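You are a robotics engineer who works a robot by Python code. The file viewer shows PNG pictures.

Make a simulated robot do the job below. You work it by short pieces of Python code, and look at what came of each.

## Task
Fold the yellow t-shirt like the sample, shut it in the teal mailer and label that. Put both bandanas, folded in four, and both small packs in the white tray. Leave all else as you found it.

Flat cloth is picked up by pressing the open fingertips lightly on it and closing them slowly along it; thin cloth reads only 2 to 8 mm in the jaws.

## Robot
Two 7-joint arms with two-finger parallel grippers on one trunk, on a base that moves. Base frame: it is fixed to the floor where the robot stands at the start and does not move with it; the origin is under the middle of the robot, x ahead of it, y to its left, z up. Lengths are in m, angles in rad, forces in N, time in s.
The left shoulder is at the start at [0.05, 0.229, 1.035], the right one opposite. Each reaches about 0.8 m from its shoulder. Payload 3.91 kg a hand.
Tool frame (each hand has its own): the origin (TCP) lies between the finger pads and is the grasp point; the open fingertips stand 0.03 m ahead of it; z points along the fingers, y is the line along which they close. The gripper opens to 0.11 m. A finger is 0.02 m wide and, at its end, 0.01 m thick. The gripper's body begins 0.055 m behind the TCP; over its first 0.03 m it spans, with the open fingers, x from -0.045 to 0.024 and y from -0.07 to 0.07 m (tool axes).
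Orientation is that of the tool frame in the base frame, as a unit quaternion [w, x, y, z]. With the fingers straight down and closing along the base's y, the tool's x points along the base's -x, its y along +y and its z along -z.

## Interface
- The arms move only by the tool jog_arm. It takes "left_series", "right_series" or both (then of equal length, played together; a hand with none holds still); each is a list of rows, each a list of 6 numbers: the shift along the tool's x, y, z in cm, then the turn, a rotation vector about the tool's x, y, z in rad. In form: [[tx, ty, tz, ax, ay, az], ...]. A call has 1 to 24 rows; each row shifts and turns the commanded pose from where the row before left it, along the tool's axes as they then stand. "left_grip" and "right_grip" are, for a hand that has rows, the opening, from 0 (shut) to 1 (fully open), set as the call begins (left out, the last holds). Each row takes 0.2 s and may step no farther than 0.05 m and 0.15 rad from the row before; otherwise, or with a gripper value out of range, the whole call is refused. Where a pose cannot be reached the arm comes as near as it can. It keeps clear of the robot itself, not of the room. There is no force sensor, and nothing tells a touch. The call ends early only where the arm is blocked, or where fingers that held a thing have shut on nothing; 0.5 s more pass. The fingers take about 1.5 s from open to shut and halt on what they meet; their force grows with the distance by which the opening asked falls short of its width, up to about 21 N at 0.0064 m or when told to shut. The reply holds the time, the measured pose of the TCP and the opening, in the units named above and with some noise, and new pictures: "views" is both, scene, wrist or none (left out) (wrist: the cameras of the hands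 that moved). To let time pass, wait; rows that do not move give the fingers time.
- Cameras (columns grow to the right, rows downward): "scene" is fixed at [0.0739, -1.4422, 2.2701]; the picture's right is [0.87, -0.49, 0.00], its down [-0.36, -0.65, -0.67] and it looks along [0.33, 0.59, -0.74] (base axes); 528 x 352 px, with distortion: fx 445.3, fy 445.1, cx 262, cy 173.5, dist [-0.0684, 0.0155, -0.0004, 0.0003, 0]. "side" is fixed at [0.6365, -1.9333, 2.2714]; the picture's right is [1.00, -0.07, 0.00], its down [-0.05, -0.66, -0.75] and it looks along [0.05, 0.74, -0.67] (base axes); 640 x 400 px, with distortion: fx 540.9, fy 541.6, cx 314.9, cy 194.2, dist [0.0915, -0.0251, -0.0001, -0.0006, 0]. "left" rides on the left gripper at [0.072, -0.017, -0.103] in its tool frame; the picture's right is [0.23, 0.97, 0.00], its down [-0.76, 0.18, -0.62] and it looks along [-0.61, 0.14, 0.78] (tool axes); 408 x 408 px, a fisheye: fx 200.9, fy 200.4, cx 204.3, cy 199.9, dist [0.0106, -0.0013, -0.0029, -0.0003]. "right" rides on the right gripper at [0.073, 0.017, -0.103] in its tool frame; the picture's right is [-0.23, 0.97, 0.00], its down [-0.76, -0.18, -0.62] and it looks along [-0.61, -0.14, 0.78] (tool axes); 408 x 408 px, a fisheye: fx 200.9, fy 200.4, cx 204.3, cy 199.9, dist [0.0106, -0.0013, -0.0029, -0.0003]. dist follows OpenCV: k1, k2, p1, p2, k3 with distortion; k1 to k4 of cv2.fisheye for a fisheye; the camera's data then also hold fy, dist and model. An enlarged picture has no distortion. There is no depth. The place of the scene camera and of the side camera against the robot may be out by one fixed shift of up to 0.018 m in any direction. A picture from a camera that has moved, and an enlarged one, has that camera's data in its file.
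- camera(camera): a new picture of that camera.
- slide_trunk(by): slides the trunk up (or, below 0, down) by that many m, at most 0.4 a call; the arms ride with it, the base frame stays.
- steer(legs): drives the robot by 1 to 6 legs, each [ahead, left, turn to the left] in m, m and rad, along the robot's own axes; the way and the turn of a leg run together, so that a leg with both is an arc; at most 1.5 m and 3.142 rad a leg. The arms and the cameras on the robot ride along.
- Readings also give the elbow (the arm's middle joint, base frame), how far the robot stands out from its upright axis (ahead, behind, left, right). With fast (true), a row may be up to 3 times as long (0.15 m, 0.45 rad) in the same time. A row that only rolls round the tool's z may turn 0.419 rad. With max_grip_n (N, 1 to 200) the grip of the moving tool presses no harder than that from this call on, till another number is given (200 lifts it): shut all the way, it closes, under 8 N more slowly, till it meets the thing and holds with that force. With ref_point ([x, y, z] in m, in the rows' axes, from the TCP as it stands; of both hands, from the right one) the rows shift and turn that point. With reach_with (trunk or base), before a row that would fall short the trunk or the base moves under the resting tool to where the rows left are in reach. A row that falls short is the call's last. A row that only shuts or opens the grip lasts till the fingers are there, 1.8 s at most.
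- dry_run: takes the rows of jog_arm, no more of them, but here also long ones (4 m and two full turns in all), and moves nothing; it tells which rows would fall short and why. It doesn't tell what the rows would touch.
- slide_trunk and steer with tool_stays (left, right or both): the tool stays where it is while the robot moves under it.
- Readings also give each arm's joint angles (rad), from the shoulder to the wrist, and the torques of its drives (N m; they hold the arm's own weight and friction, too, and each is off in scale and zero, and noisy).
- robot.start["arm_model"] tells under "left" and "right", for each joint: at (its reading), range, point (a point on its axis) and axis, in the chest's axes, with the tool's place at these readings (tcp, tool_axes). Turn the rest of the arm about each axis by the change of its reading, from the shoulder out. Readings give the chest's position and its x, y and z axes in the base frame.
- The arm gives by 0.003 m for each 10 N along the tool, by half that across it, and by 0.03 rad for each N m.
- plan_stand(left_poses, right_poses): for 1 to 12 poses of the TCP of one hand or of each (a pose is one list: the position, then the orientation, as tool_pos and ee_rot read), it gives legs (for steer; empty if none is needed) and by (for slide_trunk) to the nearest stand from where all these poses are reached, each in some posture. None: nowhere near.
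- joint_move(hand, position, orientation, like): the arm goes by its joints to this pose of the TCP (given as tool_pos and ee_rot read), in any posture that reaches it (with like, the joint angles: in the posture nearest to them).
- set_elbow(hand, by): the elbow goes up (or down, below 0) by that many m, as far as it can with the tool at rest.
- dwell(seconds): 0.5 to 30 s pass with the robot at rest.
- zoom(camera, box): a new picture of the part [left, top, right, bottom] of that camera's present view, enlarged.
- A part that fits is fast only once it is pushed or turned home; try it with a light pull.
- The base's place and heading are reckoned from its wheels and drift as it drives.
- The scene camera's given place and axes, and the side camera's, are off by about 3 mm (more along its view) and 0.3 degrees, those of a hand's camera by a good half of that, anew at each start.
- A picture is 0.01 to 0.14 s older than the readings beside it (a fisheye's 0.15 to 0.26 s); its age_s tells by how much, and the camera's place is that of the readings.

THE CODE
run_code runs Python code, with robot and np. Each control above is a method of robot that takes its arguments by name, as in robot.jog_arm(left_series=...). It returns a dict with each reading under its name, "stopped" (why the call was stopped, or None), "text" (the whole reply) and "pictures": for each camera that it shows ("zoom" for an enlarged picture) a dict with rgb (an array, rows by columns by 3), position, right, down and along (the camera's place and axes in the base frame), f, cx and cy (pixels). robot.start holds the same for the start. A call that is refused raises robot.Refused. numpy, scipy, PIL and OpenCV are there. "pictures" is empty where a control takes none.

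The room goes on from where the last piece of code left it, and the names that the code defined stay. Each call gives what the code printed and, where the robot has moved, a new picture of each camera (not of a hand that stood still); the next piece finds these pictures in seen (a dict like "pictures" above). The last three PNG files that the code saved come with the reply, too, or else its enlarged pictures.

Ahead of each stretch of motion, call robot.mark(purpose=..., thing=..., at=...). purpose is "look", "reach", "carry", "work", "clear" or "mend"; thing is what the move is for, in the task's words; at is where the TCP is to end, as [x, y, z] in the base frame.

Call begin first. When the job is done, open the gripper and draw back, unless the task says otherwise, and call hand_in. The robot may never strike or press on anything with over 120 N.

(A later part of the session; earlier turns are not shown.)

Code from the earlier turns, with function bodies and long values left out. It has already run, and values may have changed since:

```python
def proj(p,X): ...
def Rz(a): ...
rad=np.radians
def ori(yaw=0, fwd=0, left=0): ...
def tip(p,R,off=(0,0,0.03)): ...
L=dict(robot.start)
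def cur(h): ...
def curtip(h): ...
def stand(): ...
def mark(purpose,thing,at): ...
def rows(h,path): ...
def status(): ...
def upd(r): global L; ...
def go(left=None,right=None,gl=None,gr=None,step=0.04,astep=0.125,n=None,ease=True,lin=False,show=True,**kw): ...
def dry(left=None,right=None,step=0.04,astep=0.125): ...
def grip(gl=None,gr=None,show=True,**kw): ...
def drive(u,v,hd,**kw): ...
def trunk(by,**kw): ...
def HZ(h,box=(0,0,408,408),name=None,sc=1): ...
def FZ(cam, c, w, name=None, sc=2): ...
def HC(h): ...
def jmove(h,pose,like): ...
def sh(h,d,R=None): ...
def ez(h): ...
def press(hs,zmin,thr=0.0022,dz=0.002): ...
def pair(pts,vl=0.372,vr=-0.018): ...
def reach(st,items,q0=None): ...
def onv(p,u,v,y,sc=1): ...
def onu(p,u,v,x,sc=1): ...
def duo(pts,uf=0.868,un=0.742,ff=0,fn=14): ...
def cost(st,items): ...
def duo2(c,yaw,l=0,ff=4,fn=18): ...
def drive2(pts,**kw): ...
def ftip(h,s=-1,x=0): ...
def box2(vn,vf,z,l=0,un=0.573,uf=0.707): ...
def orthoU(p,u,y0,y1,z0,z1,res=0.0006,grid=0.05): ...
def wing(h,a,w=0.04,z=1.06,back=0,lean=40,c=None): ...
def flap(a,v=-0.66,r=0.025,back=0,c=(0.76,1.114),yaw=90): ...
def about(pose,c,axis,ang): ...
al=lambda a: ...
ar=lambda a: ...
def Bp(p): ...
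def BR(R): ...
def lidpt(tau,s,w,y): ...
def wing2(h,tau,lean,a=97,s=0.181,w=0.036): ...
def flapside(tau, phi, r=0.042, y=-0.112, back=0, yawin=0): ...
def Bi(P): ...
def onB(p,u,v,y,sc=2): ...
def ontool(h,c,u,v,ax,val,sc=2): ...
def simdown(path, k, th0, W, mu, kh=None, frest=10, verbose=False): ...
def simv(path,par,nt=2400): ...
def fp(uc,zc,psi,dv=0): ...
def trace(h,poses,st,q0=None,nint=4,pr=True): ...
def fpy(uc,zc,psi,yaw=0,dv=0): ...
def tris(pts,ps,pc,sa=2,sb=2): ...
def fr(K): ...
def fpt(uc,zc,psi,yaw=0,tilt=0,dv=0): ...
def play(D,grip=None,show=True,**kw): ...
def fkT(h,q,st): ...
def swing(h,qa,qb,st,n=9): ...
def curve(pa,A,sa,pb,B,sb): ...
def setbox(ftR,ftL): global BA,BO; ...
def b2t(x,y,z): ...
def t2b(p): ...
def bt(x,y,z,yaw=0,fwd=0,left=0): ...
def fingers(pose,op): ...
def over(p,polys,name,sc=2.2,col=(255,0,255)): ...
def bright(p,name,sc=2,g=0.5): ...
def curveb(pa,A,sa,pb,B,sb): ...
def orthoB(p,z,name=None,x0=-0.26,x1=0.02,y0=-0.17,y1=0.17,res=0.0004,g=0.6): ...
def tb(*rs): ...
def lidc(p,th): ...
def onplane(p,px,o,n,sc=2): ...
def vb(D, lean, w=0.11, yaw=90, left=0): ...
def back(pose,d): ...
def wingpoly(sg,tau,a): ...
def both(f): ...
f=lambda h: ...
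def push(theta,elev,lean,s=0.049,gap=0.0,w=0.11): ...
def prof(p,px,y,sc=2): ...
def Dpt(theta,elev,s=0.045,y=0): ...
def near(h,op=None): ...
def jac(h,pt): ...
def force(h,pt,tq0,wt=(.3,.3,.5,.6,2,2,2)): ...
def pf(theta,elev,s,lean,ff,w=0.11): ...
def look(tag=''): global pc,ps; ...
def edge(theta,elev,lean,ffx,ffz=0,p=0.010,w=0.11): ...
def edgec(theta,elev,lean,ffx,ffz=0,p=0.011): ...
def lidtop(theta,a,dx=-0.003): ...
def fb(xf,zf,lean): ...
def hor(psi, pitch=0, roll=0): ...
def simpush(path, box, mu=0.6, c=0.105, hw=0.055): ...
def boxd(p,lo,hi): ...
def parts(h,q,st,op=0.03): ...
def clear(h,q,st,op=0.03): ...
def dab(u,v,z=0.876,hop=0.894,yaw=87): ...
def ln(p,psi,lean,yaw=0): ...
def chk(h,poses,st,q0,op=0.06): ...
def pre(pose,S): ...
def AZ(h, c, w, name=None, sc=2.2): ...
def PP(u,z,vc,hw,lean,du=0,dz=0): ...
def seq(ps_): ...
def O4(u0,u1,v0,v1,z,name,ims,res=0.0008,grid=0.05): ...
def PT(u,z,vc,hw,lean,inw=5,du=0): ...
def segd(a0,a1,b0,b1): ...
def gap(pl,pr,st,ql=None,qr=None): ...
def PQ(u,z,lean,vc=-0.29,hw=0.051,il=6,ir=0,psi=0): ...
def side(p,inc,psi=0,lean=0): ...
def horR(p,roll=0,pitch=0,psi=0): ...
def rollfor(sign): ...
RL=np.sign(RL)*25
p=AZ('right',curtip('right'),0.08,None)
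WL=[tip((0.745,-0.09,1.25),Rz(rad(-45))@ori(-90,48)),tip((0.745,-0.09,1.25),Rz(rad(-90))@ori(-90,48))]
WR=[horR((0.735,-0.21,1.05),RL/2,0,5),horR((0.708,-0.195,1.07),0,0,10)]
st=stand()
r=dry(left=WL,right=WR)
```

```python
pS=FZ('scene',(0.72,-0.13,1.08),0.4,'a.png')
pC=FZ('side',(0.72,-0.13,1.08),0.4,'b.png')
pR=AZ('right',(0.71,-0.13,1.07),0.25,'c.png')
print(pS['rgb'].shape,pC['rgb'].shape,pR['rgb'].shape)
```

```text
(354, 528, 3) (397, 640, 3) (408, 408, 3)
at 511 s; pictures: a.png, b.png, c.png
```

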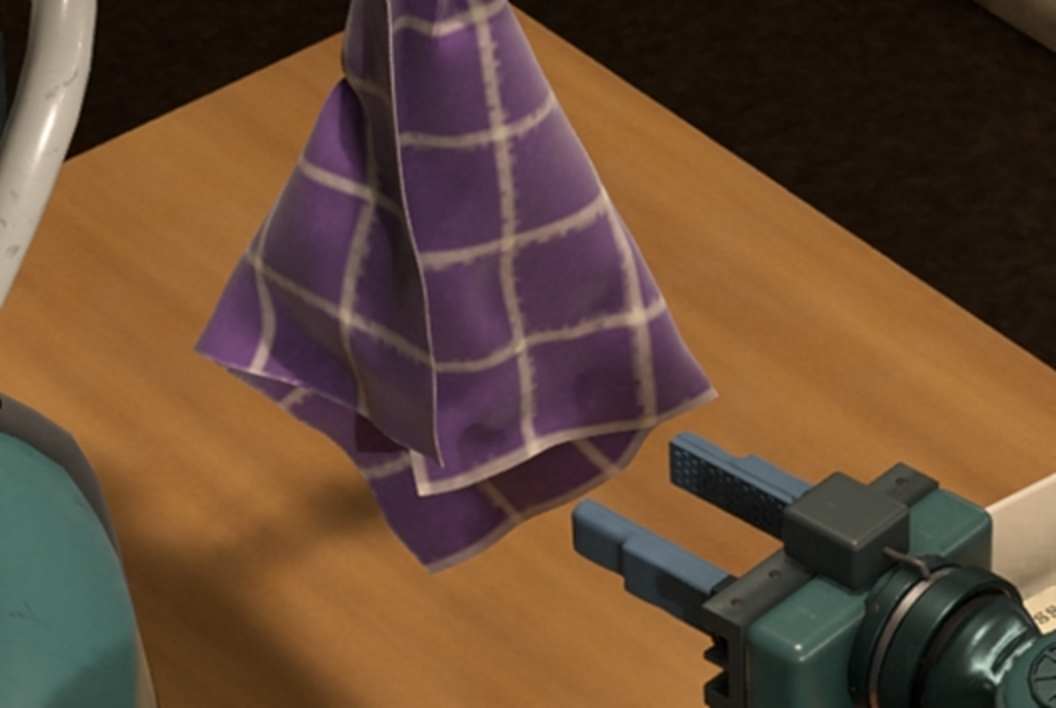

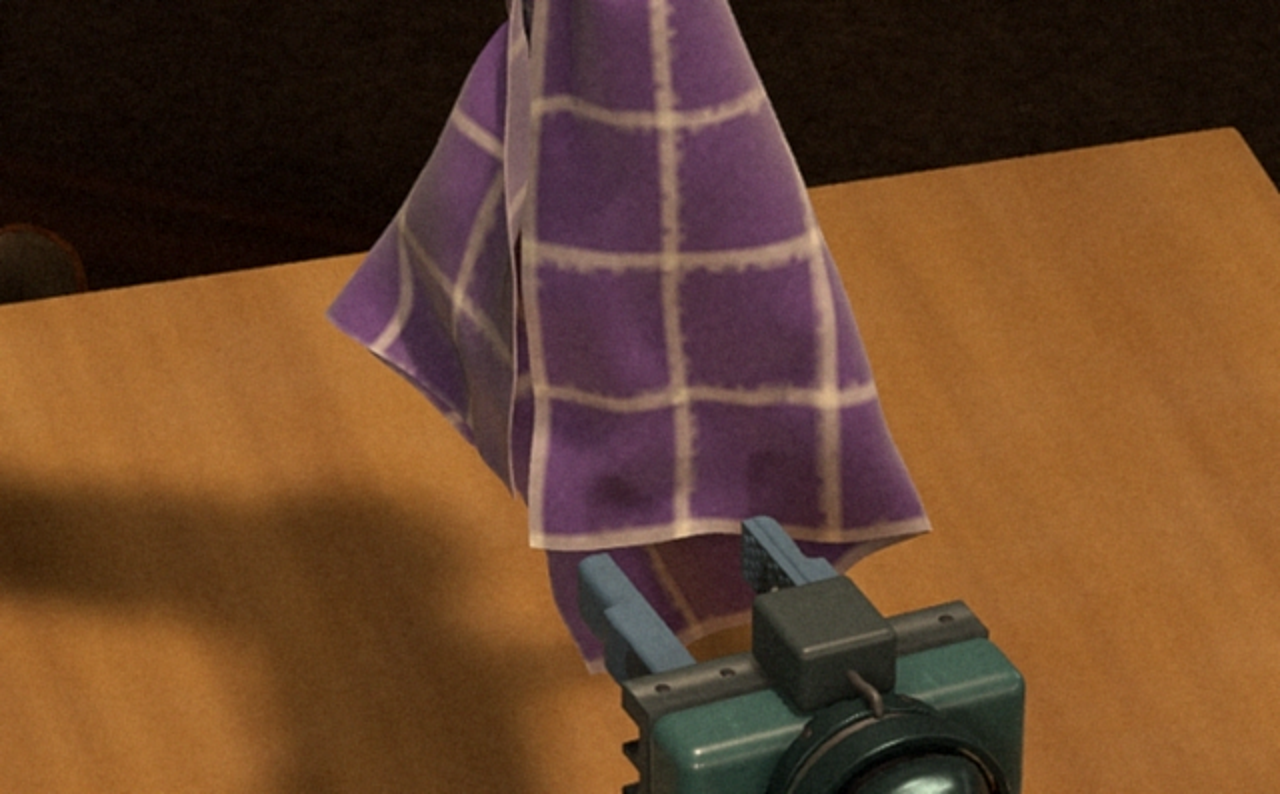

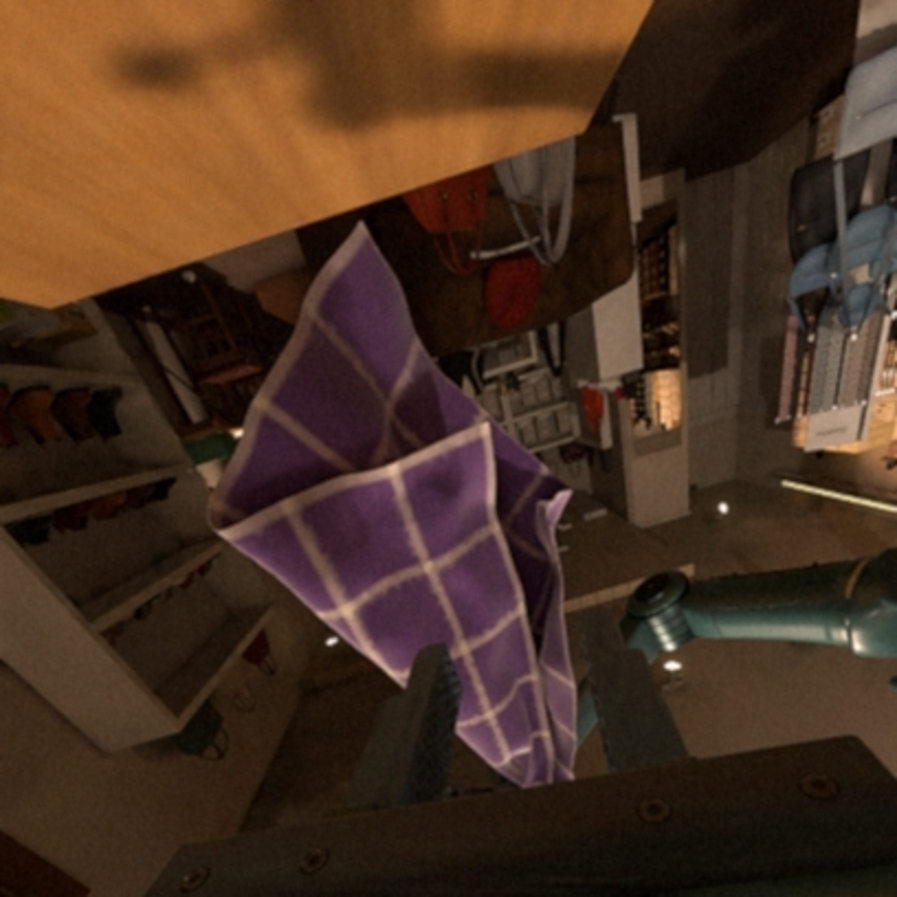

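```python
K=tris({'WW':((420,495),(531,546)),'NN':((441,465),(514,496)),'far':((431,572),(590,671)),'Rfold':((717,396),(930,528)),'Lfold':((196,349),(327,316))},pS,pC)
for k,px in (('WW',(489,421)),('far',(361,221)),('Rfold',(219,532)),('NN',(570,491))):
    print(k, (proj(pR,K[k])[0]+0.5)*2.2-0.5, px)
for k in K: print(k,(proj(pR,K[k])[0]+0.5)*2.2-0.5)
pR2=AZ('right',K['NN']+[0,0,0.015],0.10,'c.png')
pS2=FZ('scene',K['NN']+[0,0,0.03],0.2,'a.png')
pC2=FZ('side',K['NN']+[0,0,0.03],0.2,'b.png')
```

```text
WW [ 0.6946 -0.0875  1.0039] 0.0004
NN [ 0.6809 -0.1226  1.0458] 0.0005
far [ 0.7226 -0.0503  0.9285] 0.0003
Rfold [ 0.8165 -0.1209  1.0093] 0.0005
Lfold [ 0.6486 -0.0123  1.0526] 0.0002
WW [473.9571 403.6283] (489, 421)
far [345.5671 199.1813] (361, 221)
Rfold [184.7369 510.0927] (219, 532)
NN [538.8015 510.6305] (570, 491)
WW [473.9571 403.6283]
NN [538.8015 510.6305]
far [345.5671 199.1813]
Rfold [184.7369 510.0927]
Lfold [555.9162 474.6718]
at 511 s; pictures: c.png, a.png, b.png
```

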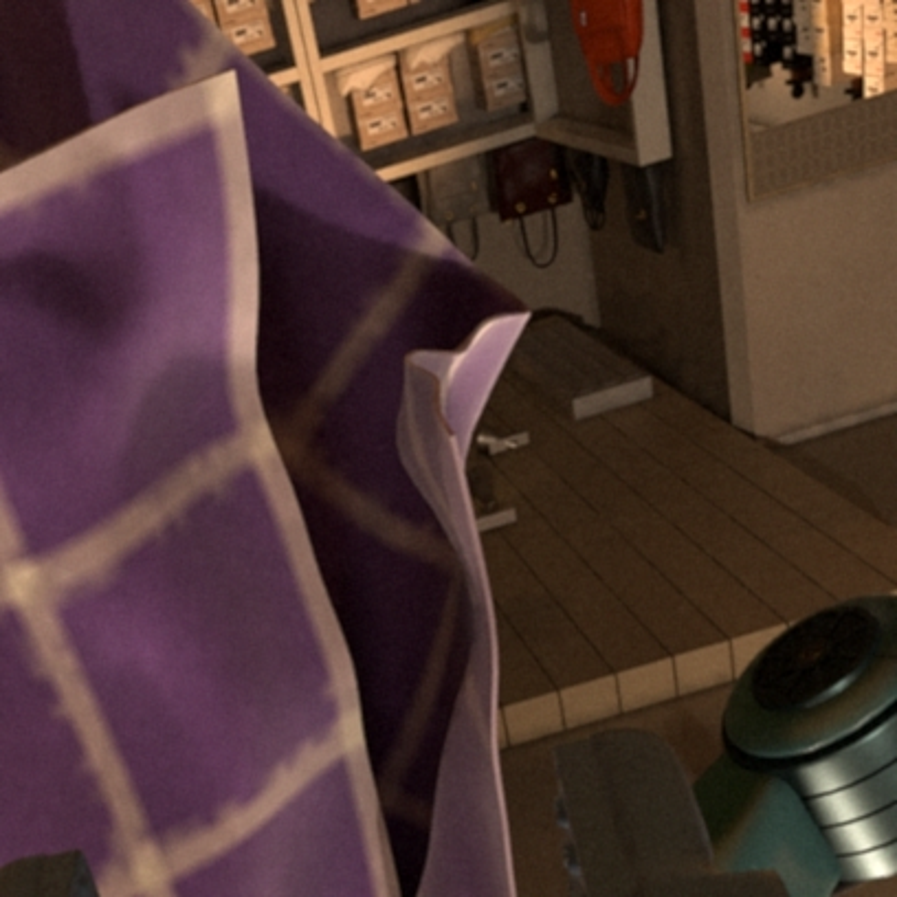

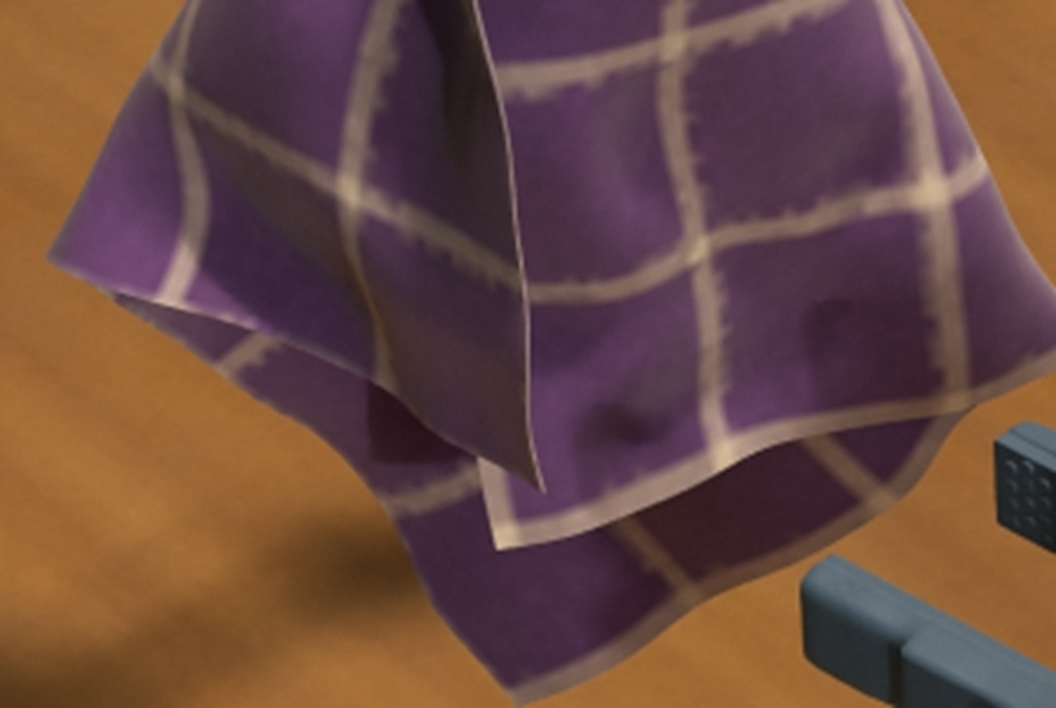

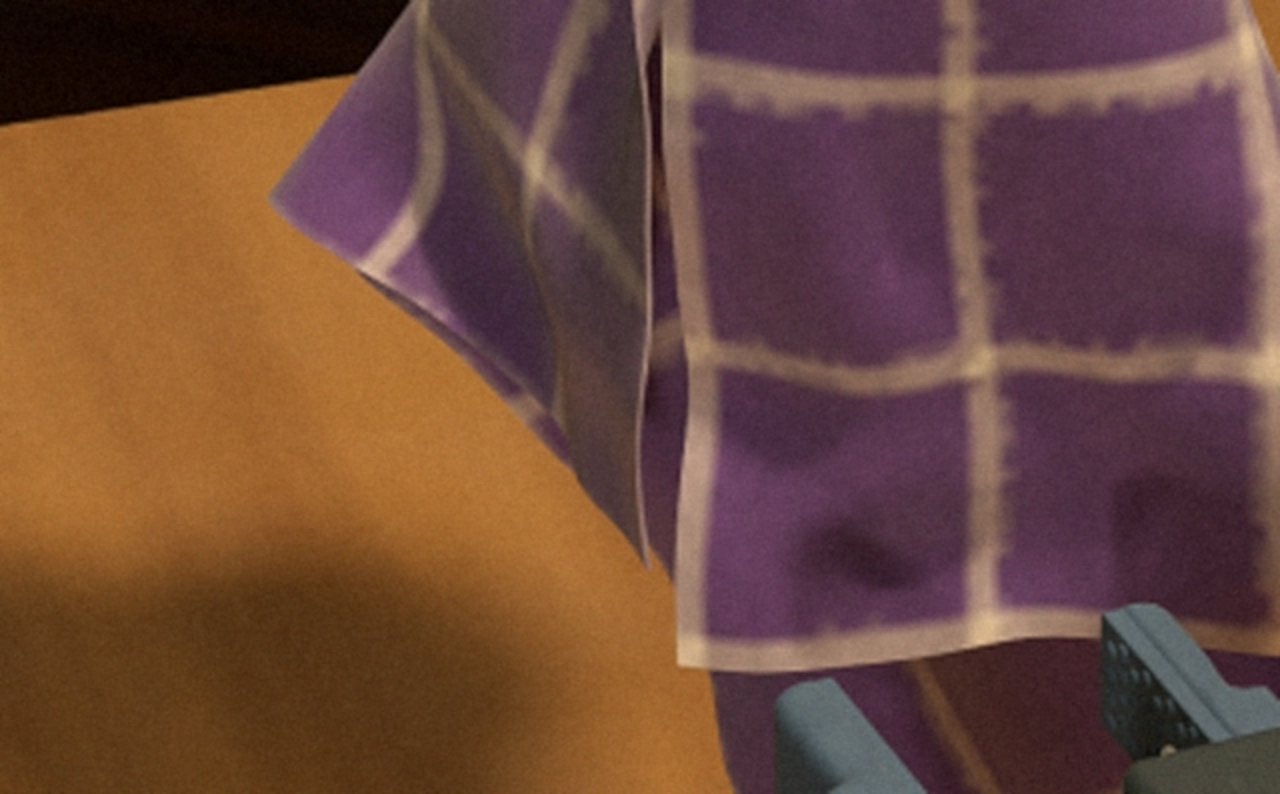

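```python
from scipy.optimize import least_squares
obs={'WW':(489,421),'far':(361,221),'Rfold':(219,532),'Lfold':(570,491)}
def res(d): return np.concatenate([(proj(pR,K[k]+d)[0]+0.5)*2.2-0.5-np.array(o) for k,o in obs.items()])
s=least_squares(res,np.zeros(3)); print(s.x.round(4),res(s.x).round(1))
dR=s.x
K2=tris({'NN':((545,492),(648,568)),'WW':((497,550),(679,665)),'e1':((527,287),(648,312)),'b1':((385,385),(567,462)),'x11':((349,198),(535,168))},pS2,pC2)
for k in K2: print(k,(K2[k]+dR).round(4),((proj(pR2,K2[k]+dR)[0]+0.5)*2.2-0.5).round())
# fingertips in fixed cams
Kf=tris({'near':((580,512),(594,562)),'farf':((680,440),(755,522))},pS,pC)
p,R=cur('right'); print(p+R@np.array([0,0.027,0.03]),p+R@np.array([0,-0.027,0.03]),R.round(2))
```

```text
[-0.0057 -0.0013  0.0085] [ 2.9  1.9  6.9  3.6 -7.4 -2.7 -2.8 -4. ]
NN [ 0.6806 -0.125   1.0461] 0.0004
WW [ 0.6942 -0.088   1.0036] 0.0004
e1 [ 0.6829 -0.1208  1.0893] 0.0001
b1 [ 0.6821 -0.0717  1.0363] 0.0024
x11 [ 0.6765 -0.0749  1.0883] 0.0008
NN [ 0.6749 -0.1263  1.0546] [478. 451.]
WW [ 0.6885 -0.0893  1.0122] [248.  69.]
e1 [ 0.6773 -0.1221  1.0978] [510. 761.]
b1 [ 0.6764 -0.073   1.0448] [373. 304.]
x11 [ 0.6708 -0.0762  1.0969] [478. 639.]
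near [ 0.6854 -0.2019  1.069 ] 0.0011
farf [ 0.7374 -0.1963  1.0712] 0.0004
[ 0.6814 -0.1997  1.07  ] [ 0.7346 -0.1903  1.07  ] [[-0.   -0.98 -0.17]
 [-0.   -0.17  0.98]
 [-1.    0.   -0.  ]]
at 511 s; pictures: none, as the robot has not moved
```

```python
pRs=dict(pR2); pRs['position']=np.array(pR2['position'])-np.array([-0.004,0,0.008])
K3=tris({'WW':((679,665),(236,72)),'w1':((700,352),(250,440)),'w2':((678,75),(347,738)),'wx':((985,358),(20,580)),'NN':((648,568),(455,437))},pC2,pRs,2,2.2)
K4=tris({'wx':((697,247),(985,358)),'wx2':((673,48),(958,92))},pS2,pC2)
```

```text
WW [ 0.6941 -0.0884  1.0042] 0.0002
w1 [ 0.703  -0.072   1.0502] 0.0
w2 [ 0.7001 -0.073   1.1005] 0.0004
wx [ 0.7424 -0.0936  1.0548] 0.0011
NN [ 0.681  -0.1231  1.0452] 0.0002
wx [ 0.7438 -0.0921  1.0534] 0.0005
wx2 [ 0.7392 -0.0948  1.1029] 0.0005
at 511 s; pictures: none, as the robot has not moved
```

```python
st=stand(); print(st)
def LAY(s,z,ll,lr,C=(0.70,-0.21),psi=-15,hl=0.105,hr=0.128,il=0,ir=0,dzr=0,dsr=0):
    # s: distance along b from centre C; left/right tips at +hl / -hr along a
    Q=Rz(rad(psi)); c=np.array([C[0],C[1],0])
    return dict(left=tip(c+Q@np.array([s,hl,z]),Q@ori(-180,ll,-il)),right=tip(c+Q@np.array([s+dsr,-hr,z+dzr]),Q@ori(90,lr,ir)))
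for psi in (0,-10,-20):
  for cz in (1.2255,1.15):
    s_=np.array([st[0],st[1],st[2],cz])
    path=[LAY(0.118,1.10,35,20,psi=psi),LAY(0.068,1.04,28,20,psi=psi),LAY(0.013,1.0,20,15,psi=psi),LAY(-0.057,0.937,10,9,psi=psi),LAY(-0.117,0.885,2,2,psi=psi),LAY(-0.012,0.862,0,-5,psi=psi),LAY(0.05,0.81,0,-15,psi=psi)]
    print('psi',psi,'cz',cz)
    S=seq(path)
    print(trace('left',S['left'],s_,q0=L['left_joint angles'])[0])
    print(trace('right',S['right'],s_,q0=L['right_joint angles'])[0])
```

```text
lb [ 0.62 -0.61  1.24]
    [ 0.768 -0.338  1.04 ] [ 1.49  0.46 -1.41  1.85  1.19 -1.64 -0.23] 0.0000 elb [ 0.62 -0.63  1.2 ]
    [ 0.713 -0.338  1.   ] [ 1.41  0.49 -1.44  1.99  1.2  -1.65 -0.11] 0.0000 elb [ 0.61 -0.63  1.18]
    [ 0.643 -0.338  0.937] [ 1.28  0.5  -1.53  2.12  1.14 -1.62  0.03] 0.0000 elb [ 0.6  -0.64  1.14]
    [ 0.583 -0.338  0.885] [ 1.15  0.5  -1.61  2.17  1.1  -1.58  0.1 ] 0.0000 elb [ 0.59 -0.64  1.11]
    [ 0.688 -0.338  0.862] [ 1.18  0.43 -1.54  1.68  1.29 -1.51 -0.31] 0.0000 elb [ 0.6  -0.62  1.12]
    [ 0.75  -0.338  0.81 ] [ 1.14  0.21 -1.52  1.07  1.42 -1.51 -0.71] 0.0000 elb [ 0.61 -0.55  1.1 ]
4.151006622634768e-05
psi 0 cz 1.15
    [ 0.818 -0.105  1.1  ] [ 2.    0.78 -1.68  1.89  1.37 -1.39 -2.  ] 0.0000 elb [0.54 0.15 1.25]
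    [ 0.768 -0.105  1.04 ] [ 1.94  0.83 -1.72  2.05  1.39 -1.4  -1.9 ] 0.0000 elb [0.54 0.17 1.23]
    [ 0.713 -0.105  1.   ] [ 1.9   0.87 -1.74  2.18  1.46 -1.43 -1.83] 0.0000 elb [0.53 0.18 1.22]
    [ 0.643 -0.105  0.937] [ 1.81  0.91 -1.81  2.32  1.47 -1.4  -1.73] 0.0000 elb [0.53 0.18 1.19]
    [ 0.583 -0.105  0.885] [ 1.69  0.91 -1.89  2.41  1.42 -1.36 -1.64] 0.0000 elb [0.53 0.19 1.17]
    [ 0.688 -0.105  0.862] [ 1.64  0.78 -1.88  1.98  1.51 -1.31 -1.95] 0.0000 elb [0.56 0.16 1.16]
    [ 0.75  -0.105  0.81 ] [ 1.53  0.65 -1.89  1.66  1.5  -1.23 -2.12] 0.0000 elb [0.59 0.13 1.13]
4.1344194683514965e-05
    [ 0.818 -0.338  1.1  ] [ 1.77  0.36 -1.34  1.51  1.41 -1.74 -0.45] 0.0000 elb [ 0.62 -0.6   1.21]
    [ 0.768 -0.338  1.04 ] [ 1.67  0.45 -1.38  1.8   1.37 -1.7  -0.25] 0.0000 elb [ 0.62 -0.62  1.18]
    [ 0.713 -0.338  1.   ] [ 1.6   0.48 -1.4   1.97  1.4  -1.71 -0.11] 0.0000 elb [ 0.61 -0.63  1.16]
    [ 0.643 -0.338  0.937] [ 1.48  0.5  -1.47  2.15  1.38 -1.68  0.06] 0.0000 elb [ 0.61 -0.64  1.13]
    [ 0.583 -0.338  0.885] [ 1.36  0.5  -1.54  2.24  1.35 -1.63  0.17] 0.0000 elb [ 0.61 -0.64  1.09]
    [ 0.688 -0.338  0.862] [ 1.35  0.45 -1.52  1.77  1.45 -1.59 -0.26] 0.0000 elb [ 0.61 -0.62  1.09]
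    [ 0.75  -0.338  0.81 ] [ 1.28  0.28 -1.53  1.23  1.54 -1.6  -0.61] 0.0000 elb [ 0.62 -0.57  1.06]
3.6910606458334666e-05
psi -10 cz 1.2255
    [ 0.834 -0.127  1.1  ] [ 1.81  0.77 -1.69  1.89  1.24 -1.21 -2.11] 0.0000 elb [0.56 0.15 1.28]
    [ 0.785 -0.118  1.04 ] [ 1.75  0.83 -1.75  2.02  1.22 -1.23 -2.05] 0.0000 elb [0.55 0.17 1.26]
    [ 0.731 -0.109  1.   ] [ 1.71  0.88 -1.79  2.13  1.26 -1.26 -2.01] 0.0000 elb [0.54 0.18 1.25]
    [ 0.662 -0.097  0.937] [ 1.61  0.92 -1.88  2.22  1.25 -1.27 -1.95] 0.0000 elb [0.53 0.19 1.23]
    [ 0.603 -0.086  0.885] [ 1.5   0.94 -1.97  2.27  1.2  -1.24 -1.91] 0.0000 elb [0.53 0.19 1.2 ]
    [ 0.706 -0.105  0.862] [ 1.47  0.72 -1.91  1.81  1.39 -1.2  -2.17] 0.0000 elb [0.57 0.14 1.19]
    [ 0.767 -0.115  0.81 ] [ 1.36  0.54 -1.89  1.44  1.43 -1.13 -2.35] 0.0000 elb [0.6  0.09 1.16]
4.978099847141458e-05
    [ 0.794 -0.357  1.1  ] [ 1.58  0.43 -1.32  1.71  1.26 -1.77 -0.18] 0.0000 elb [ 0.62 -0.62  1.23]
    [ 0.745 -0.348  1.04 ] [ 1.47  0.46 -1.39  1.92  1.18 -1.74 -0.  ] 0.0000 elb [ 0.62 -0.63  1.2 ]
    [ 0.691 -0.338  1.   ] [ 1.38  0.46 -1.42  2.04  1.19 -1.74  0.13] 0.0000 elb [ 0.61 -0.63  1.18]
    [ 0.622 -0.326  0.937] [ 1.24  0.44 -1.51  2.15  1.12 -1.71  0.28] 0.0000 elb [ 0.6  -0.62  1.13]
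    [ 0.563 -0.316  0.885] [ 1.11  0.41 -1.6   2.17  1.07 -1.65  0.35] 0.0000 elb [ 0.59 -0.61  1.09]
    [ 0.666 -0.334  0.862] [ 1.14  0.45 -1.51  1.77  1.25 -1.52 -0.08] 0.0000 elb [ 0.59 -0.62  1.11]
    [ 0.727 -0.345  0.81 ] [ 1.1   0.31 -1.48  1.25  1.4  -1.49 -0.47] 0.0000 elb [ 0.6  -0.58  1.09]
4.638584080245105e-05
psi -10 cz 1.15
    [ 0.834 -0.127  1.1  ] [ 1.98  0.75 -1.67  1.82  1.42 -1.29 -2.2 ] 0.0000 elb [0.55 0.15 1.24]
    [ 0.785 -0.118  1.04 ] [ 1.93  0.82 -1.72  1.98  1.43 -1.31 -2.12] 0.0000 elb [0.54 0.16 1.23]
    [ 0.731 -0.109  1.   ] [ 1.9   0.88 -1.76  2.11  1.48 -1.35 -2.07] 0.0000 elb [0.53 0.18 1.22]
    [ 0.662 -0.097  0.937] [ 1.82  0.94 -1.83  2.25  1.49 -1.36 -2.  ] 0.0000 elb [0.52 0.19 1.19]
    [ 0.603 -0.086  0.885] [ 1.72  0.97 -1.92  2.35  1.44 -1.34 -1.94] 0.0000 elb [0.52 0.2  1.17]
    [ 0.706 -0.105  0.862] [ 1.65  0.75 -1.89  1.9   1.54 -1.3  -2.17] 0.0000 elb [0.57 0.15 1.16]
    [ 0.767 -0.115  0.81 ] [ 1.53  0.59 -1.9   1.57  1.54 -1.22 -2.33] 0.0000 elb [0.6  0.11 1.13]
3.7028052832631064e-05
    [ 0.794 -0.357  1.1  ] [ 1.76  0.4  -1.32  1.62  1.41 -1.82 -0.23] 0.0000 elb [ 0.62 -0.61  1.21]
    [ 0.745 -0.348  1.04 ] [ 1.66  0.45 -1.36  1.88  1.37 -1.79 -0.02] 0.0000 elb [ 0.62 -0.62  1.18]
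    [ 0.691 -0.338  1.   ] [ 1.59  0.45 -1.38  2.02  1.41 -1.79  0.14] 0.0000 elb [ 0.62 -0.62  1.16]
    [ 0.622 -0.326  0.937] [ 1.46  0.43 -1.45  2.18  1.38 -1.74  0.33] 0.0000 elb [ 0.62 -0.62  1.12]
    [ 0.563 -0.316  0.885] [ 1.33  0.4  -1.53  2.25  1.33 -1.68  0.44] 0.0000 elb [ 0.62 -0.61  1.08]
    [ 0.666 -0.334  0.862] [ 1.31  0.47 -1.5   1.85  1.43 -1.6  -0.02] 0.0000 elb [ 0.61 -0.63  1.08]
    [ 0.727 -0.345  0.81 ] [ 1.24  0.37 -1.49  1.39  1.52 -1.57 -0.38] 0.0000 elb [ 0.61 -0.6   1.06]
4.127115480311214e-05
psi -20 cz 1.2255
    [ 0.847 -0.152  1.1  ] [ 1.81  0.73 -1.7   1.82  1.31 -1.11 -2.32] 0.0000 elb [0.57 0.14 1.28]
    [ 0.8   -0.135  1.04 ] [ 1.75  0.8  -1.76  1.94  1.29 -1.13 -2.27] 0.0000 elb [0.56 0.16 1.26]
    [ 0.748 -0.116  1.   ] [ 1.72  0.86 -1.81  2.05  1.33 -1.19 -2.25] 0.0000 elb [0.54 0.18 1.25]
    [ 0.682 -0.092  0.937] [ 1.64  0.92 -1.9   2.15  1.3  -1.21 -2.22] 0.0000 elb [0.53 0.19 1.23]
    [ 0.626 -0.071  0.885] [ 1.54  0.96 -1.99  2.19  1.26 -1.2  -2.19] 0.0000 elb [0.52 0.19 1.21]
    [ 0.725 -0.107  0.862] [ 1.49  0.67 -1.92  1.74  1.43 -1.18 -2.39] 0.0000 elb [0.58 0.13 1.2 ]
    [ 0.783 -0.128  0.81 ] [ 1.37  0.47 -1.91  1.36  1.48 -1.12 -2.56] 0.0000 elb [0.61 0.08 1.16]
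4.429506118258577e-05
    [ 0.767 -0.371  1.1  ] [ 1.57  0.45 -1.31  1.81  1.27 -1.86  0.05] 0.0000 elb [ 0.62 -0.62  1.23]
    [ 0.72  -0.354  1.04 ] [ 1.46  0.45 -1.38  1.99  1.19 -1.83  0.23] 0.0000 elb [ 0.62 -0.62  1.2 ]
    [ 0.668 -0.335  1.   ] [ 1.37  0.41 -1.42  2.08  1.19 -1.83  0.37] 0.0000 elb [ 0.62 -0.61  1.17]
    [ 0.603 -0.311  0.937] [ 1.22  0.36 -1.51  2.15  1.12 -1.77  0.52] 0.0000 elb [ 0.61 -0.6   1.12]
    [ 0.546 -0.29   0.885] [ 1.08  0.31 -1.6   2.15  1.05 -1.69  0.6 ] 0.0000 elb [ 0.6  -0.58  1.08]
    [ 0.645 -0.326  0.862] [ 1.1   0.45 -1.51  1.84  1.22 -1.53  0.16] 0.0000 elb [ 0.59 -0.62  1.1 ]
    [ 0.703 -0.347  0.81 ] [ 1.05  0.4  -1.46  1.4   1.37 -1.46 -0.24] 0.0000 elb [ 0.59 -0.61  1.08]
5.1237460934463196e-05
psi -20 cz 1.15
    [ 0.847 -0.152  1.1  ] [ 1.96  0.71 -1.67  1.74  1.49 -1.2  -2.4 ] 0.0000 elb [0.56 0.14 1.24]
    [ 0.8   -0.135  1.04 ] [ 1.92  0.79 -1.73  1.91  1.49 -1.23 -2.34] 0.0000 elb [0.55 0.16 1.23]
    [ 0.748 -0.116  1.   ] [ 1.9   0.86 -1.77  2.03  1.53 -1.29 -2.31] 0.0000 elb [0.54 0.17 1.22]
    [ 0.682 -0.092  0.937] [ 1.83  0.94 -1.85  2.18  1.52 -1.31 -2.26] 0.0000 elb [0.52 0.19 1.2 ]
    [ 0.626 -0.071  0.885] [ 1.75  1.   -1.95  2.27  1.47 -1.32 -2.23] 0.0000 elb [0.51 0.2  1.18]
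    [ 0.725 -0.107  0.862] [ 1.66  0.71 -1.91  1.82  1.57 -1.29 -2.39] 0.0000 elb [0.58 0.14 1.17]
    [ 0.783 -0.128  0.81 ] [ 1.54  0.53 -1.91  1.49  1.57 -1.22 -2.53] 0.0000 elb [0.61 0.09 1.13]
3.1242024467935304e-05
    [ 0.767 -0.371  1.1  ] [ 1.76  0.43 -1.3   1.71  1.44 -1.91  0.01] 0.0000 elb [ 0.61 -0.62  1.21]
    [ 0.72  -0.354  1.04 ] [ 1.67  0.44 -1.35  1.94  1.4  -1.87  0.22] 0.0000 elb [ 0.62 -0.62  1.18]
    [ 0.668 -0.335  1.   ] [ 1.59  0.41 -1.37  2.06  1.44 -1.85  0.39] 0.0000 elb [ 0.62 -0.61  1.16]
    [ 0.603 -0.311  0.937] [ 1.45  0.34 -1.45  2.18  1.39 -1.79  0.59] 0.0000 elb [ 0.63 -0.59  1.12]
    [ 0.546 -0.29   0.885] [ 1.32  0.29 -1.54  2.23  1.33 -1.71  0.7 ] 0.0000 elb [ 0.62 -0.57  1.07]
    [ 0.645 -0.326  0.862] [ 1.29  0.47 -1.49  1.93  1.41 -1.59  0.23] 0.0000 elb [ 0.61 -0.63  1.07]
    [ 0.703 -0.347  0.81 ] [ 1.21  0.45 -1.48  1.54  1.51 -1.53 -0.15] 0.0000 elb [ 0.6  -0.62  1.05]
4.5977211502184585e-05
at 511 s; pictures: none, as the robot has not moved
```

```python
def P2(C,psi,z=0.81,d=0.051):
    Q=Rz(rad(psi)); c=np.array([C[0],C[1],z])
    return tip(c+Q@np.array([-d,0,0]),Rz(rad(psi+12))@ori(0,4)) , tip(c+Q@np.array([d,0,0]),Rz(rad(psi+12))@ori(180,-3))
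def P2b(C,psi,z=0.81,d=0.051):
    Q=Rz(rad(psi)); c=np.array([C[0],C[1],z])
    return tip(c+Q@np.array([-d,0,0]),Q@ori(0,4)) , tip(c+Q@np.array([d,0,0]),Q@ori(180,-3))
ql0=np.array([1.5,0.7,-1.85,1.8,1.5,-1.25,0.9]); qr0=np.array([1.2,0.35,-1.5,1.4,1.5,-1.55,1.0])
for C in ((0.70,-0.21),(0.72,-0.24),(0.74,-0.24)):
  for psi in (-10,-20,-30):
    for cz in (1.2255,1.12):
        s_=np.array([st[0],st[1],st[2],cz])
        a,b=P2b(C,psi); print(C,psi,cz,end=' '); gap(a,b,s_,ql0,qr0)
```

```text
(0.7, -0.21) -10 1.2255 ql [ 1.29  0.48 -1.91  1.88  1.1  -1.2   1.36] 0.0000 qr [ 1.23 -0.05 -1.72  1.01  1.39 -1.3  -1.86] 0.0001 fore-fore 0.122 Lneck-Rfore 0.122 Rneck-Lfore 0.128
(0.7, -0.21) -10 1.12 ql [ 1.52  0.53 -1.83  2.05  1.33 -1.33  1.38] 0.0000 qr [ 1.38  0.02 -1.6   1.21  1.45 -1.49 -1.77] 0.0001 fore-fore 0.124 Lneck-Rfore 0.124 Rneck-Lfore 0.128
(0.7, -0.21) -20 1.2255 ql [ 1.32  0.51 -1.94  1.89  1.11 -1.16  1.17] 0.0000 qr [ 1.23 -0.01 -1.72  1.07  1.38 -1.29 -1.67] 0.0001 fore-fore 0.127 Lneck-Rfore 0.127 Rneck-Lfore 0.128
(0.7, -0.21) -20 1.12 ql [ 1.53  0.56 -1.84  2.05  1.34 -1.3   1.18] 0.0000 qr [ 1.38  0.06 -1.59  1.26  1.45 -1.48 -1.58] 0.0001 fore-fore 0.128 Lneck-Rfore 0.128 Rneck-Lfore 0.128
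(0.7, -0.21) -30 1.2255 ql [ 1.34  0.53 -1.96  1.88  1.13 -1.13  0.97] 0.0000 qr [ 1.23  0.03 -1.72  1.13  1.37 -1.28 -1.47] 0.0001 fore-fore 0.129 Lneck-Rfore 0.128 Rneck-Lfore 0.128
(0.7, -0.21) -30 1.12 ql [ 1.55  0.59 -1.85  2.05  1.35 -1.28  0.97] 0.0000 qr [ 1.38  0.1  -1.59  1.31  1.44 -1.47 -1.39] 0.0001 fore-fore 0.129 Lneck-Rfore 0.128 Rneck-Lfore 0.129
(0.72, -0.24) -10 1.2255 ql [ 1.31  0.37 -1.9   1.76  1.15 -1.19  1.34] 0.0000 qr [ 1.23  0.01 -1.7   1.    1.4  -1.3  -1.93] 0.0001 fore-fore 0.119 Lneck-Rfore 0.119 Rneck-Lfore 0.128
(0.72, -0.24) -10 1.12 ql [ 1.52  0.42 -1.82  1.92  1.37 -1.32  1.36] 0.0000 qr [ 1.38  0.08 -1.59  1.2   1.46 -1.49 -1.84] 0.0001 fore-fore 0.122 Lneck-Rfore 0.122 Rneck-Lfore 0.128
(0.72, -0.24) -20 1.2255 ql [ 1.32  0.4  -1.92  1.77  1.17 -1.16  1.15] 0.0000 qr [ 1.23  0.05 -1.7   1.06  1.39 -1.29 -1.74] 0.0001 fore-fore 0.126 Lneck-Rfore 0.126 Rneck-Lfore 0.128
(0.72, -0.24) -20 1.12 ql [ 1.53  0.45 -1.83  1.93  1.37 -1.3   1.16] 0.0000 qr [ 1.38  0.12 -1.58  1.25  1.45 -1.48 -1.66] 0.0001 fore-fore 0.127 Lneck-Rfore 0.127 Rneck-Lfore 0.128
(0.72, -0.24) -30 1.2255 ql [ 1.34  0.42 -1.94  1.77  1.19 -1.13  0.95] 0.0000 qr [ 1.23  0.09 -1.7   1.12  1.38 -1.28 -1.55] 0.0001 fore-fore 0.129 Lneck-Rfore 0.128 Rneck-Lfore 0.128
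(0.72, -0.24) -30 1.12 ql [ 1.54  0.48 -1.84  1.93  1.39 -1.28  0.96] 0.0000 qr [ 1.38  0.16 -1.58  1.3   1.45 -1.48 -1.47] 0.0001 fore-fore 0.129 Lneck-Rfore 0.128 Rneck-Lfore 0.129
(0.74, -0.24) -10 1.2255 ql [ 1.32  0.36 -1.9   1.69  1.2  -1.17  1.28] 0.0000 qr [ 1.23 -0.04 -1.68  0.87  1.41 -1.3  -2.02] 0.0001 fore-fore 0.114 Lneck-Rfore 0.114 Rneck-Lfore 0.128
(0.74, -0.24) -10 1.12 ql [ 1.53  0.41 -1.82  1.85  1.39 -1.31  1.3 ] 0.0000 qr [ 1.39  0.04 -1.58  1.08  1.46 -1.49 -1.92] 0.0001 fore-fore 0.118 Lneck-Rfore 0.118 Rneck-Lfore 0.128
(0.74, -0.24) -20 1.2255 ql [ 1.33  0.38 -1.92  1.7   1.21 -1.14  1.08] 0.0000 qr [ 1.23  0.01 -1.68  0.93  1.4  -1.3  -1.83] 0.0001 fore-fore 0.123 Lneck-Rfore 0.123 Rneck-Lfore 0.128
(0.74, -0.24) -20 1.12 ql [ 1.54  0.44 -1.82  1.86  1.4  -1.29  1.1 ] 0.0000 qr [ 1.38  0.08 -1.57  1.13  1.46 -1.48 -1.74] 0.0001 fore-fore 0.125 Lneck-Rfore 0.125 Rneck-Lfore 0.128
(0.74, -0.24) -30 1.2255 ql [ 1.35  0.41 -1.94  1.7   1.23 -1.11  0.88] 0.0000 qr [ 1.23  0.05 -1.68  0.99  1.4  -1.29 -1.63] 0.0001 fore-fore 0.128 Lneck-Rfore 0.128 Rneck-Lfore 0.128
(0.74, -0.24) -30 1.12 ql [ 1.54  0.47 -1.83  1.86  1.41 -1.27  0.89] 0.0000 qr [ 1.38  0.12 -1.57  1.19  1.45 -1.48 -1.55] 0.0001 fore-fore 0.129 Lneck-Rfore 0.128 Rneck-Lfore 0.129
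at 511 s; pictures: none, as the robot has not moved
```

```python
G=horR((0.6775,-0.100,1.0665),0,0,0)
W=[horR((0.681,-0.155,1.068),0,0,2),G]
r=dry(right=W)
if 'short' not in r['text']:
    mark('reach','purple bandana, second corner',G[0])
    go(right=W,step=0.025)
    pR=AZ('right',(0.6775,-0.11,1.065),0.12,'c.png')
    pS=FZ('scene',(0.68,-0.11,1.065),0.2,'a.png')
    pC=FZ('side',(0.68,-0.11,1.065),0.2,'b.png')
```

```text
rows 4 every row is in reach
L tip [ 0.7439 -0.0891  1.2514] err mm [-1.3  1.   1.2] ang 0.011 open 0.0025 q [ 1.88  1.03 -1.46  1.56  2.42 -1.44 -2.48] tq [13.07, -3.57, 9.49, -0.72, 0.53, 0.53, -0.03]
R tip [ 0.6769 -0.1001  1.0678] err mm [-0.6 -0.1  1.4] ang 0.004 open 0.0434 q [ 0.8   0.34 -1.16  1.75  1.98 -0.43 -1.08] tq [11.44, -2.45, 3.99, 5.42, 0.3, 0.53, 0.08]
stand [ 0.28   -0.2777  0.0025  1.2256] clock 512.7
at 513 s; pictures: scene, right, side, c.png, a.png, b.png
```

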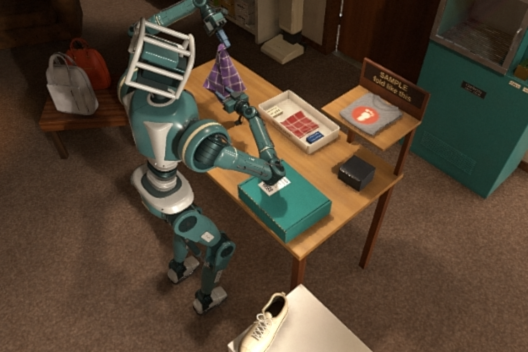

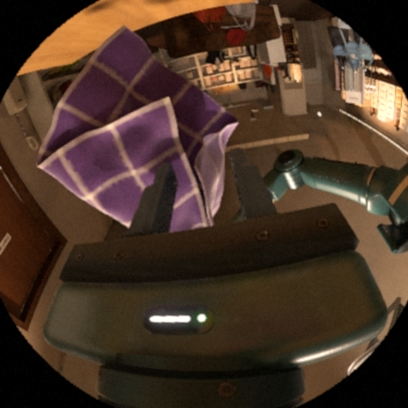

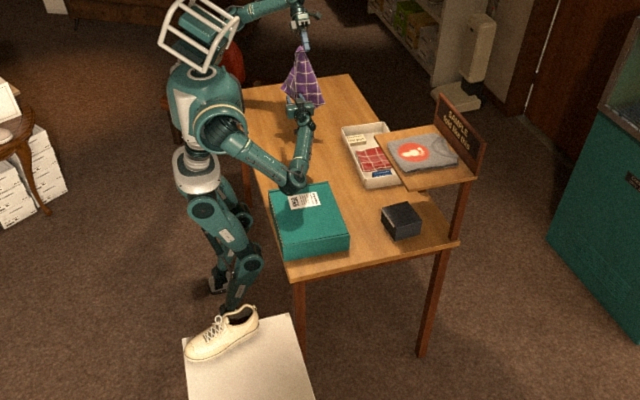

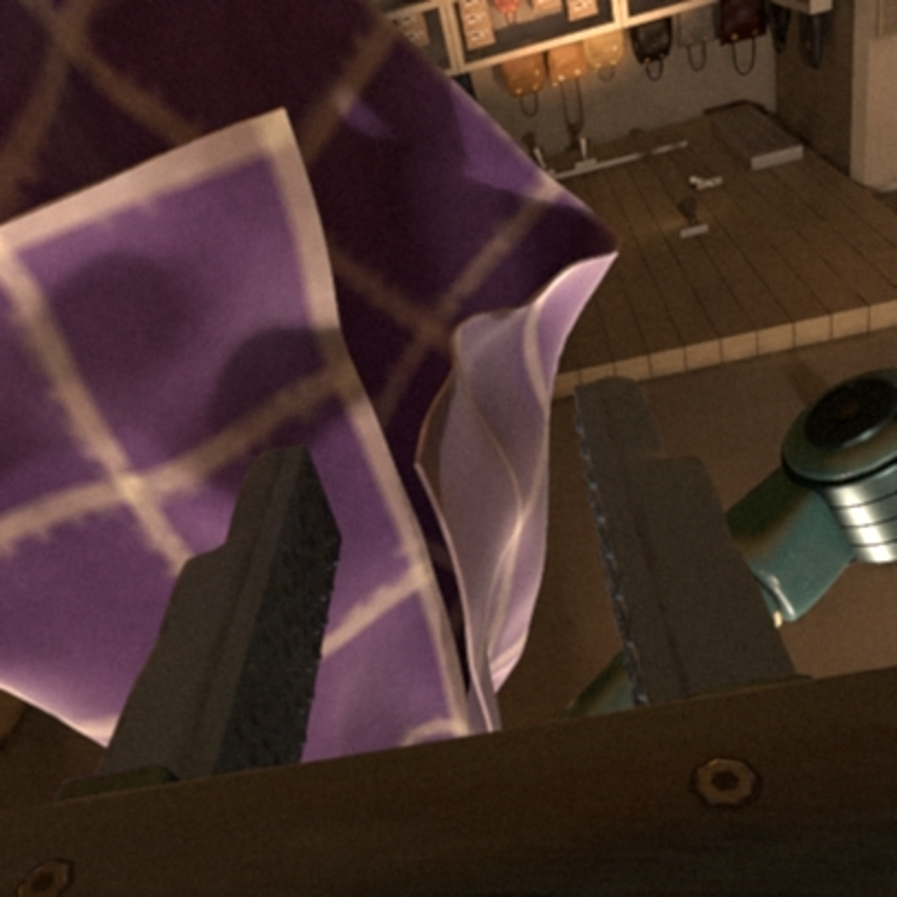

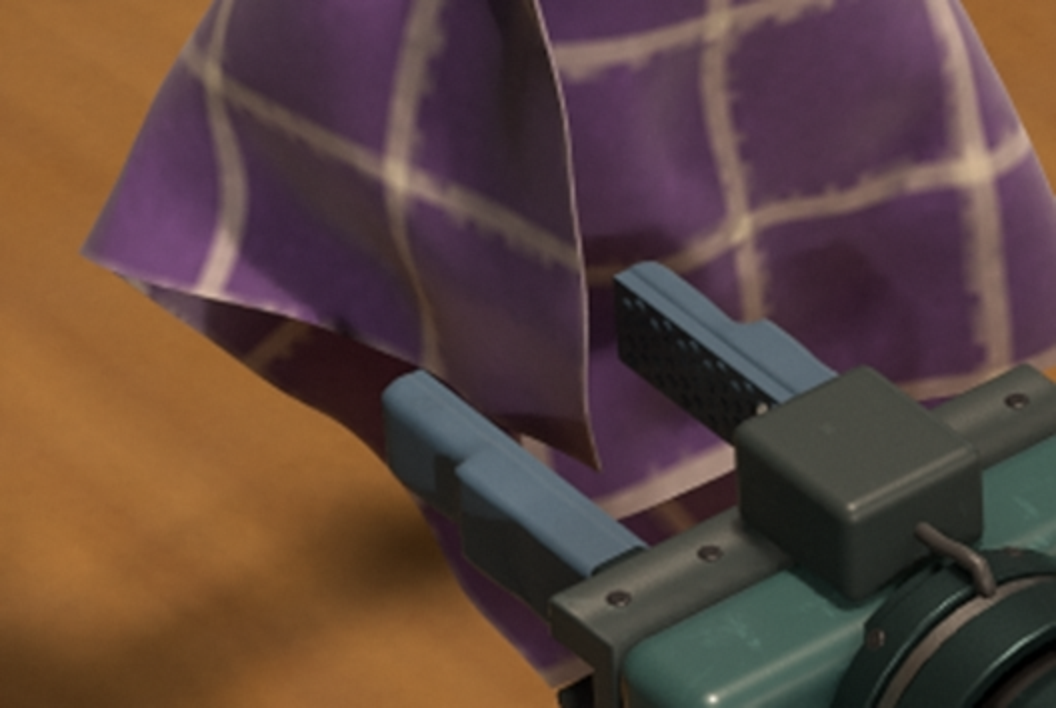

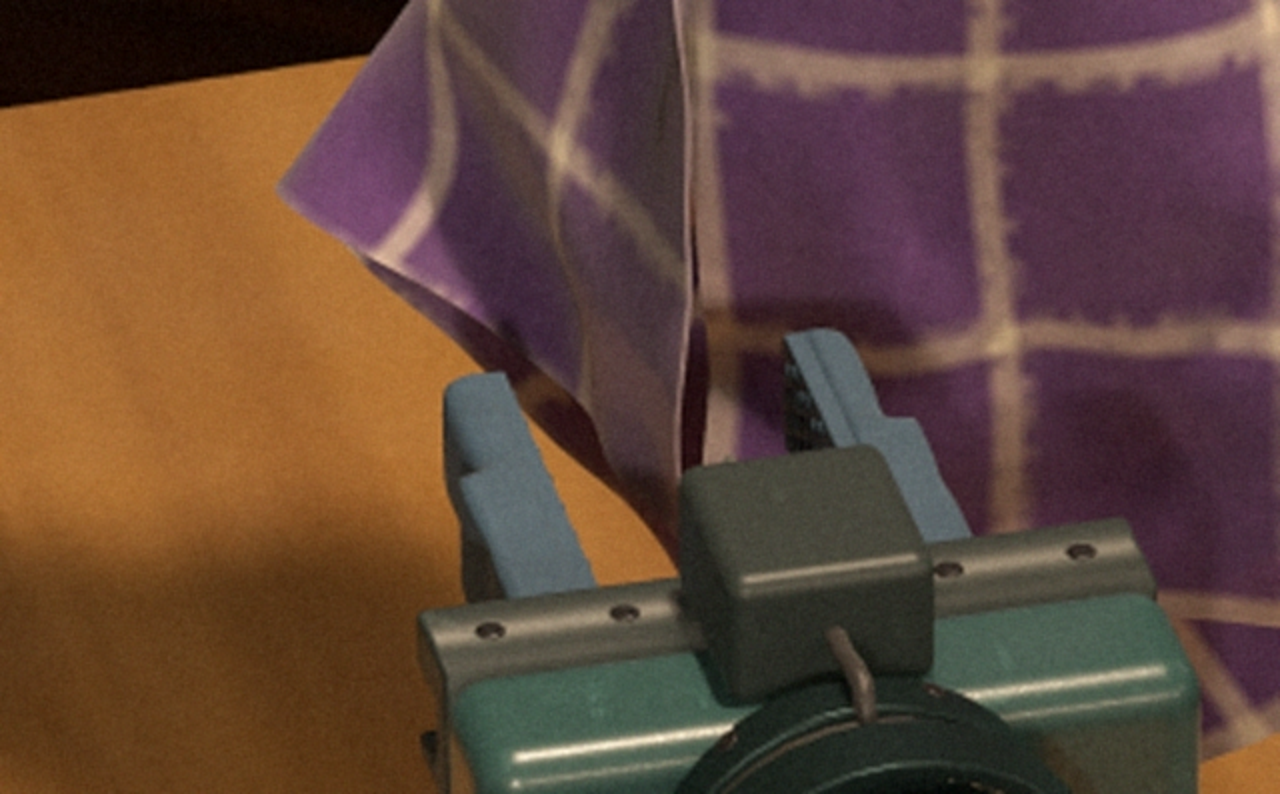

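```python
grip(gr=0)
pR=AZ('right',(0.6775,-0.11,1.065),0.12,'c.png')
pS=FZ('scene',(0.70,-0.10,1.15),0.45,'a.png')
pL=AZ('left',curtip('left'),0.2,'b.png')
```

```text
L tip [ 0.744  -0.0892  1.2514] err mm [-1.2  0.9  1.2] ang 0.011 open 0.0025 q [ 1.89  1.03 -1.46  1.56  2.42 -1.44 -2.48] tq [11.9, -3.11, 9.4, -0.95, 0.58, 0.52, -0.04]
R tip [ 0.6769 -0.1     1.0683] err mm [-0.5 -0.   1.9] ang 0.004 open 0.0019 q [ 0.8   0.34 -1.16  1.75  1.98 -0.43 -1.07] tq [10.61, -3.04, 4.12, 5.07, 0.39, 0.44, 0.04]
stand [ 0.28   -0.2777  0.0025  1.2256] clock 513.6
at 514 s; pictures: scene, right, side, c.png, a.png, b.png
```

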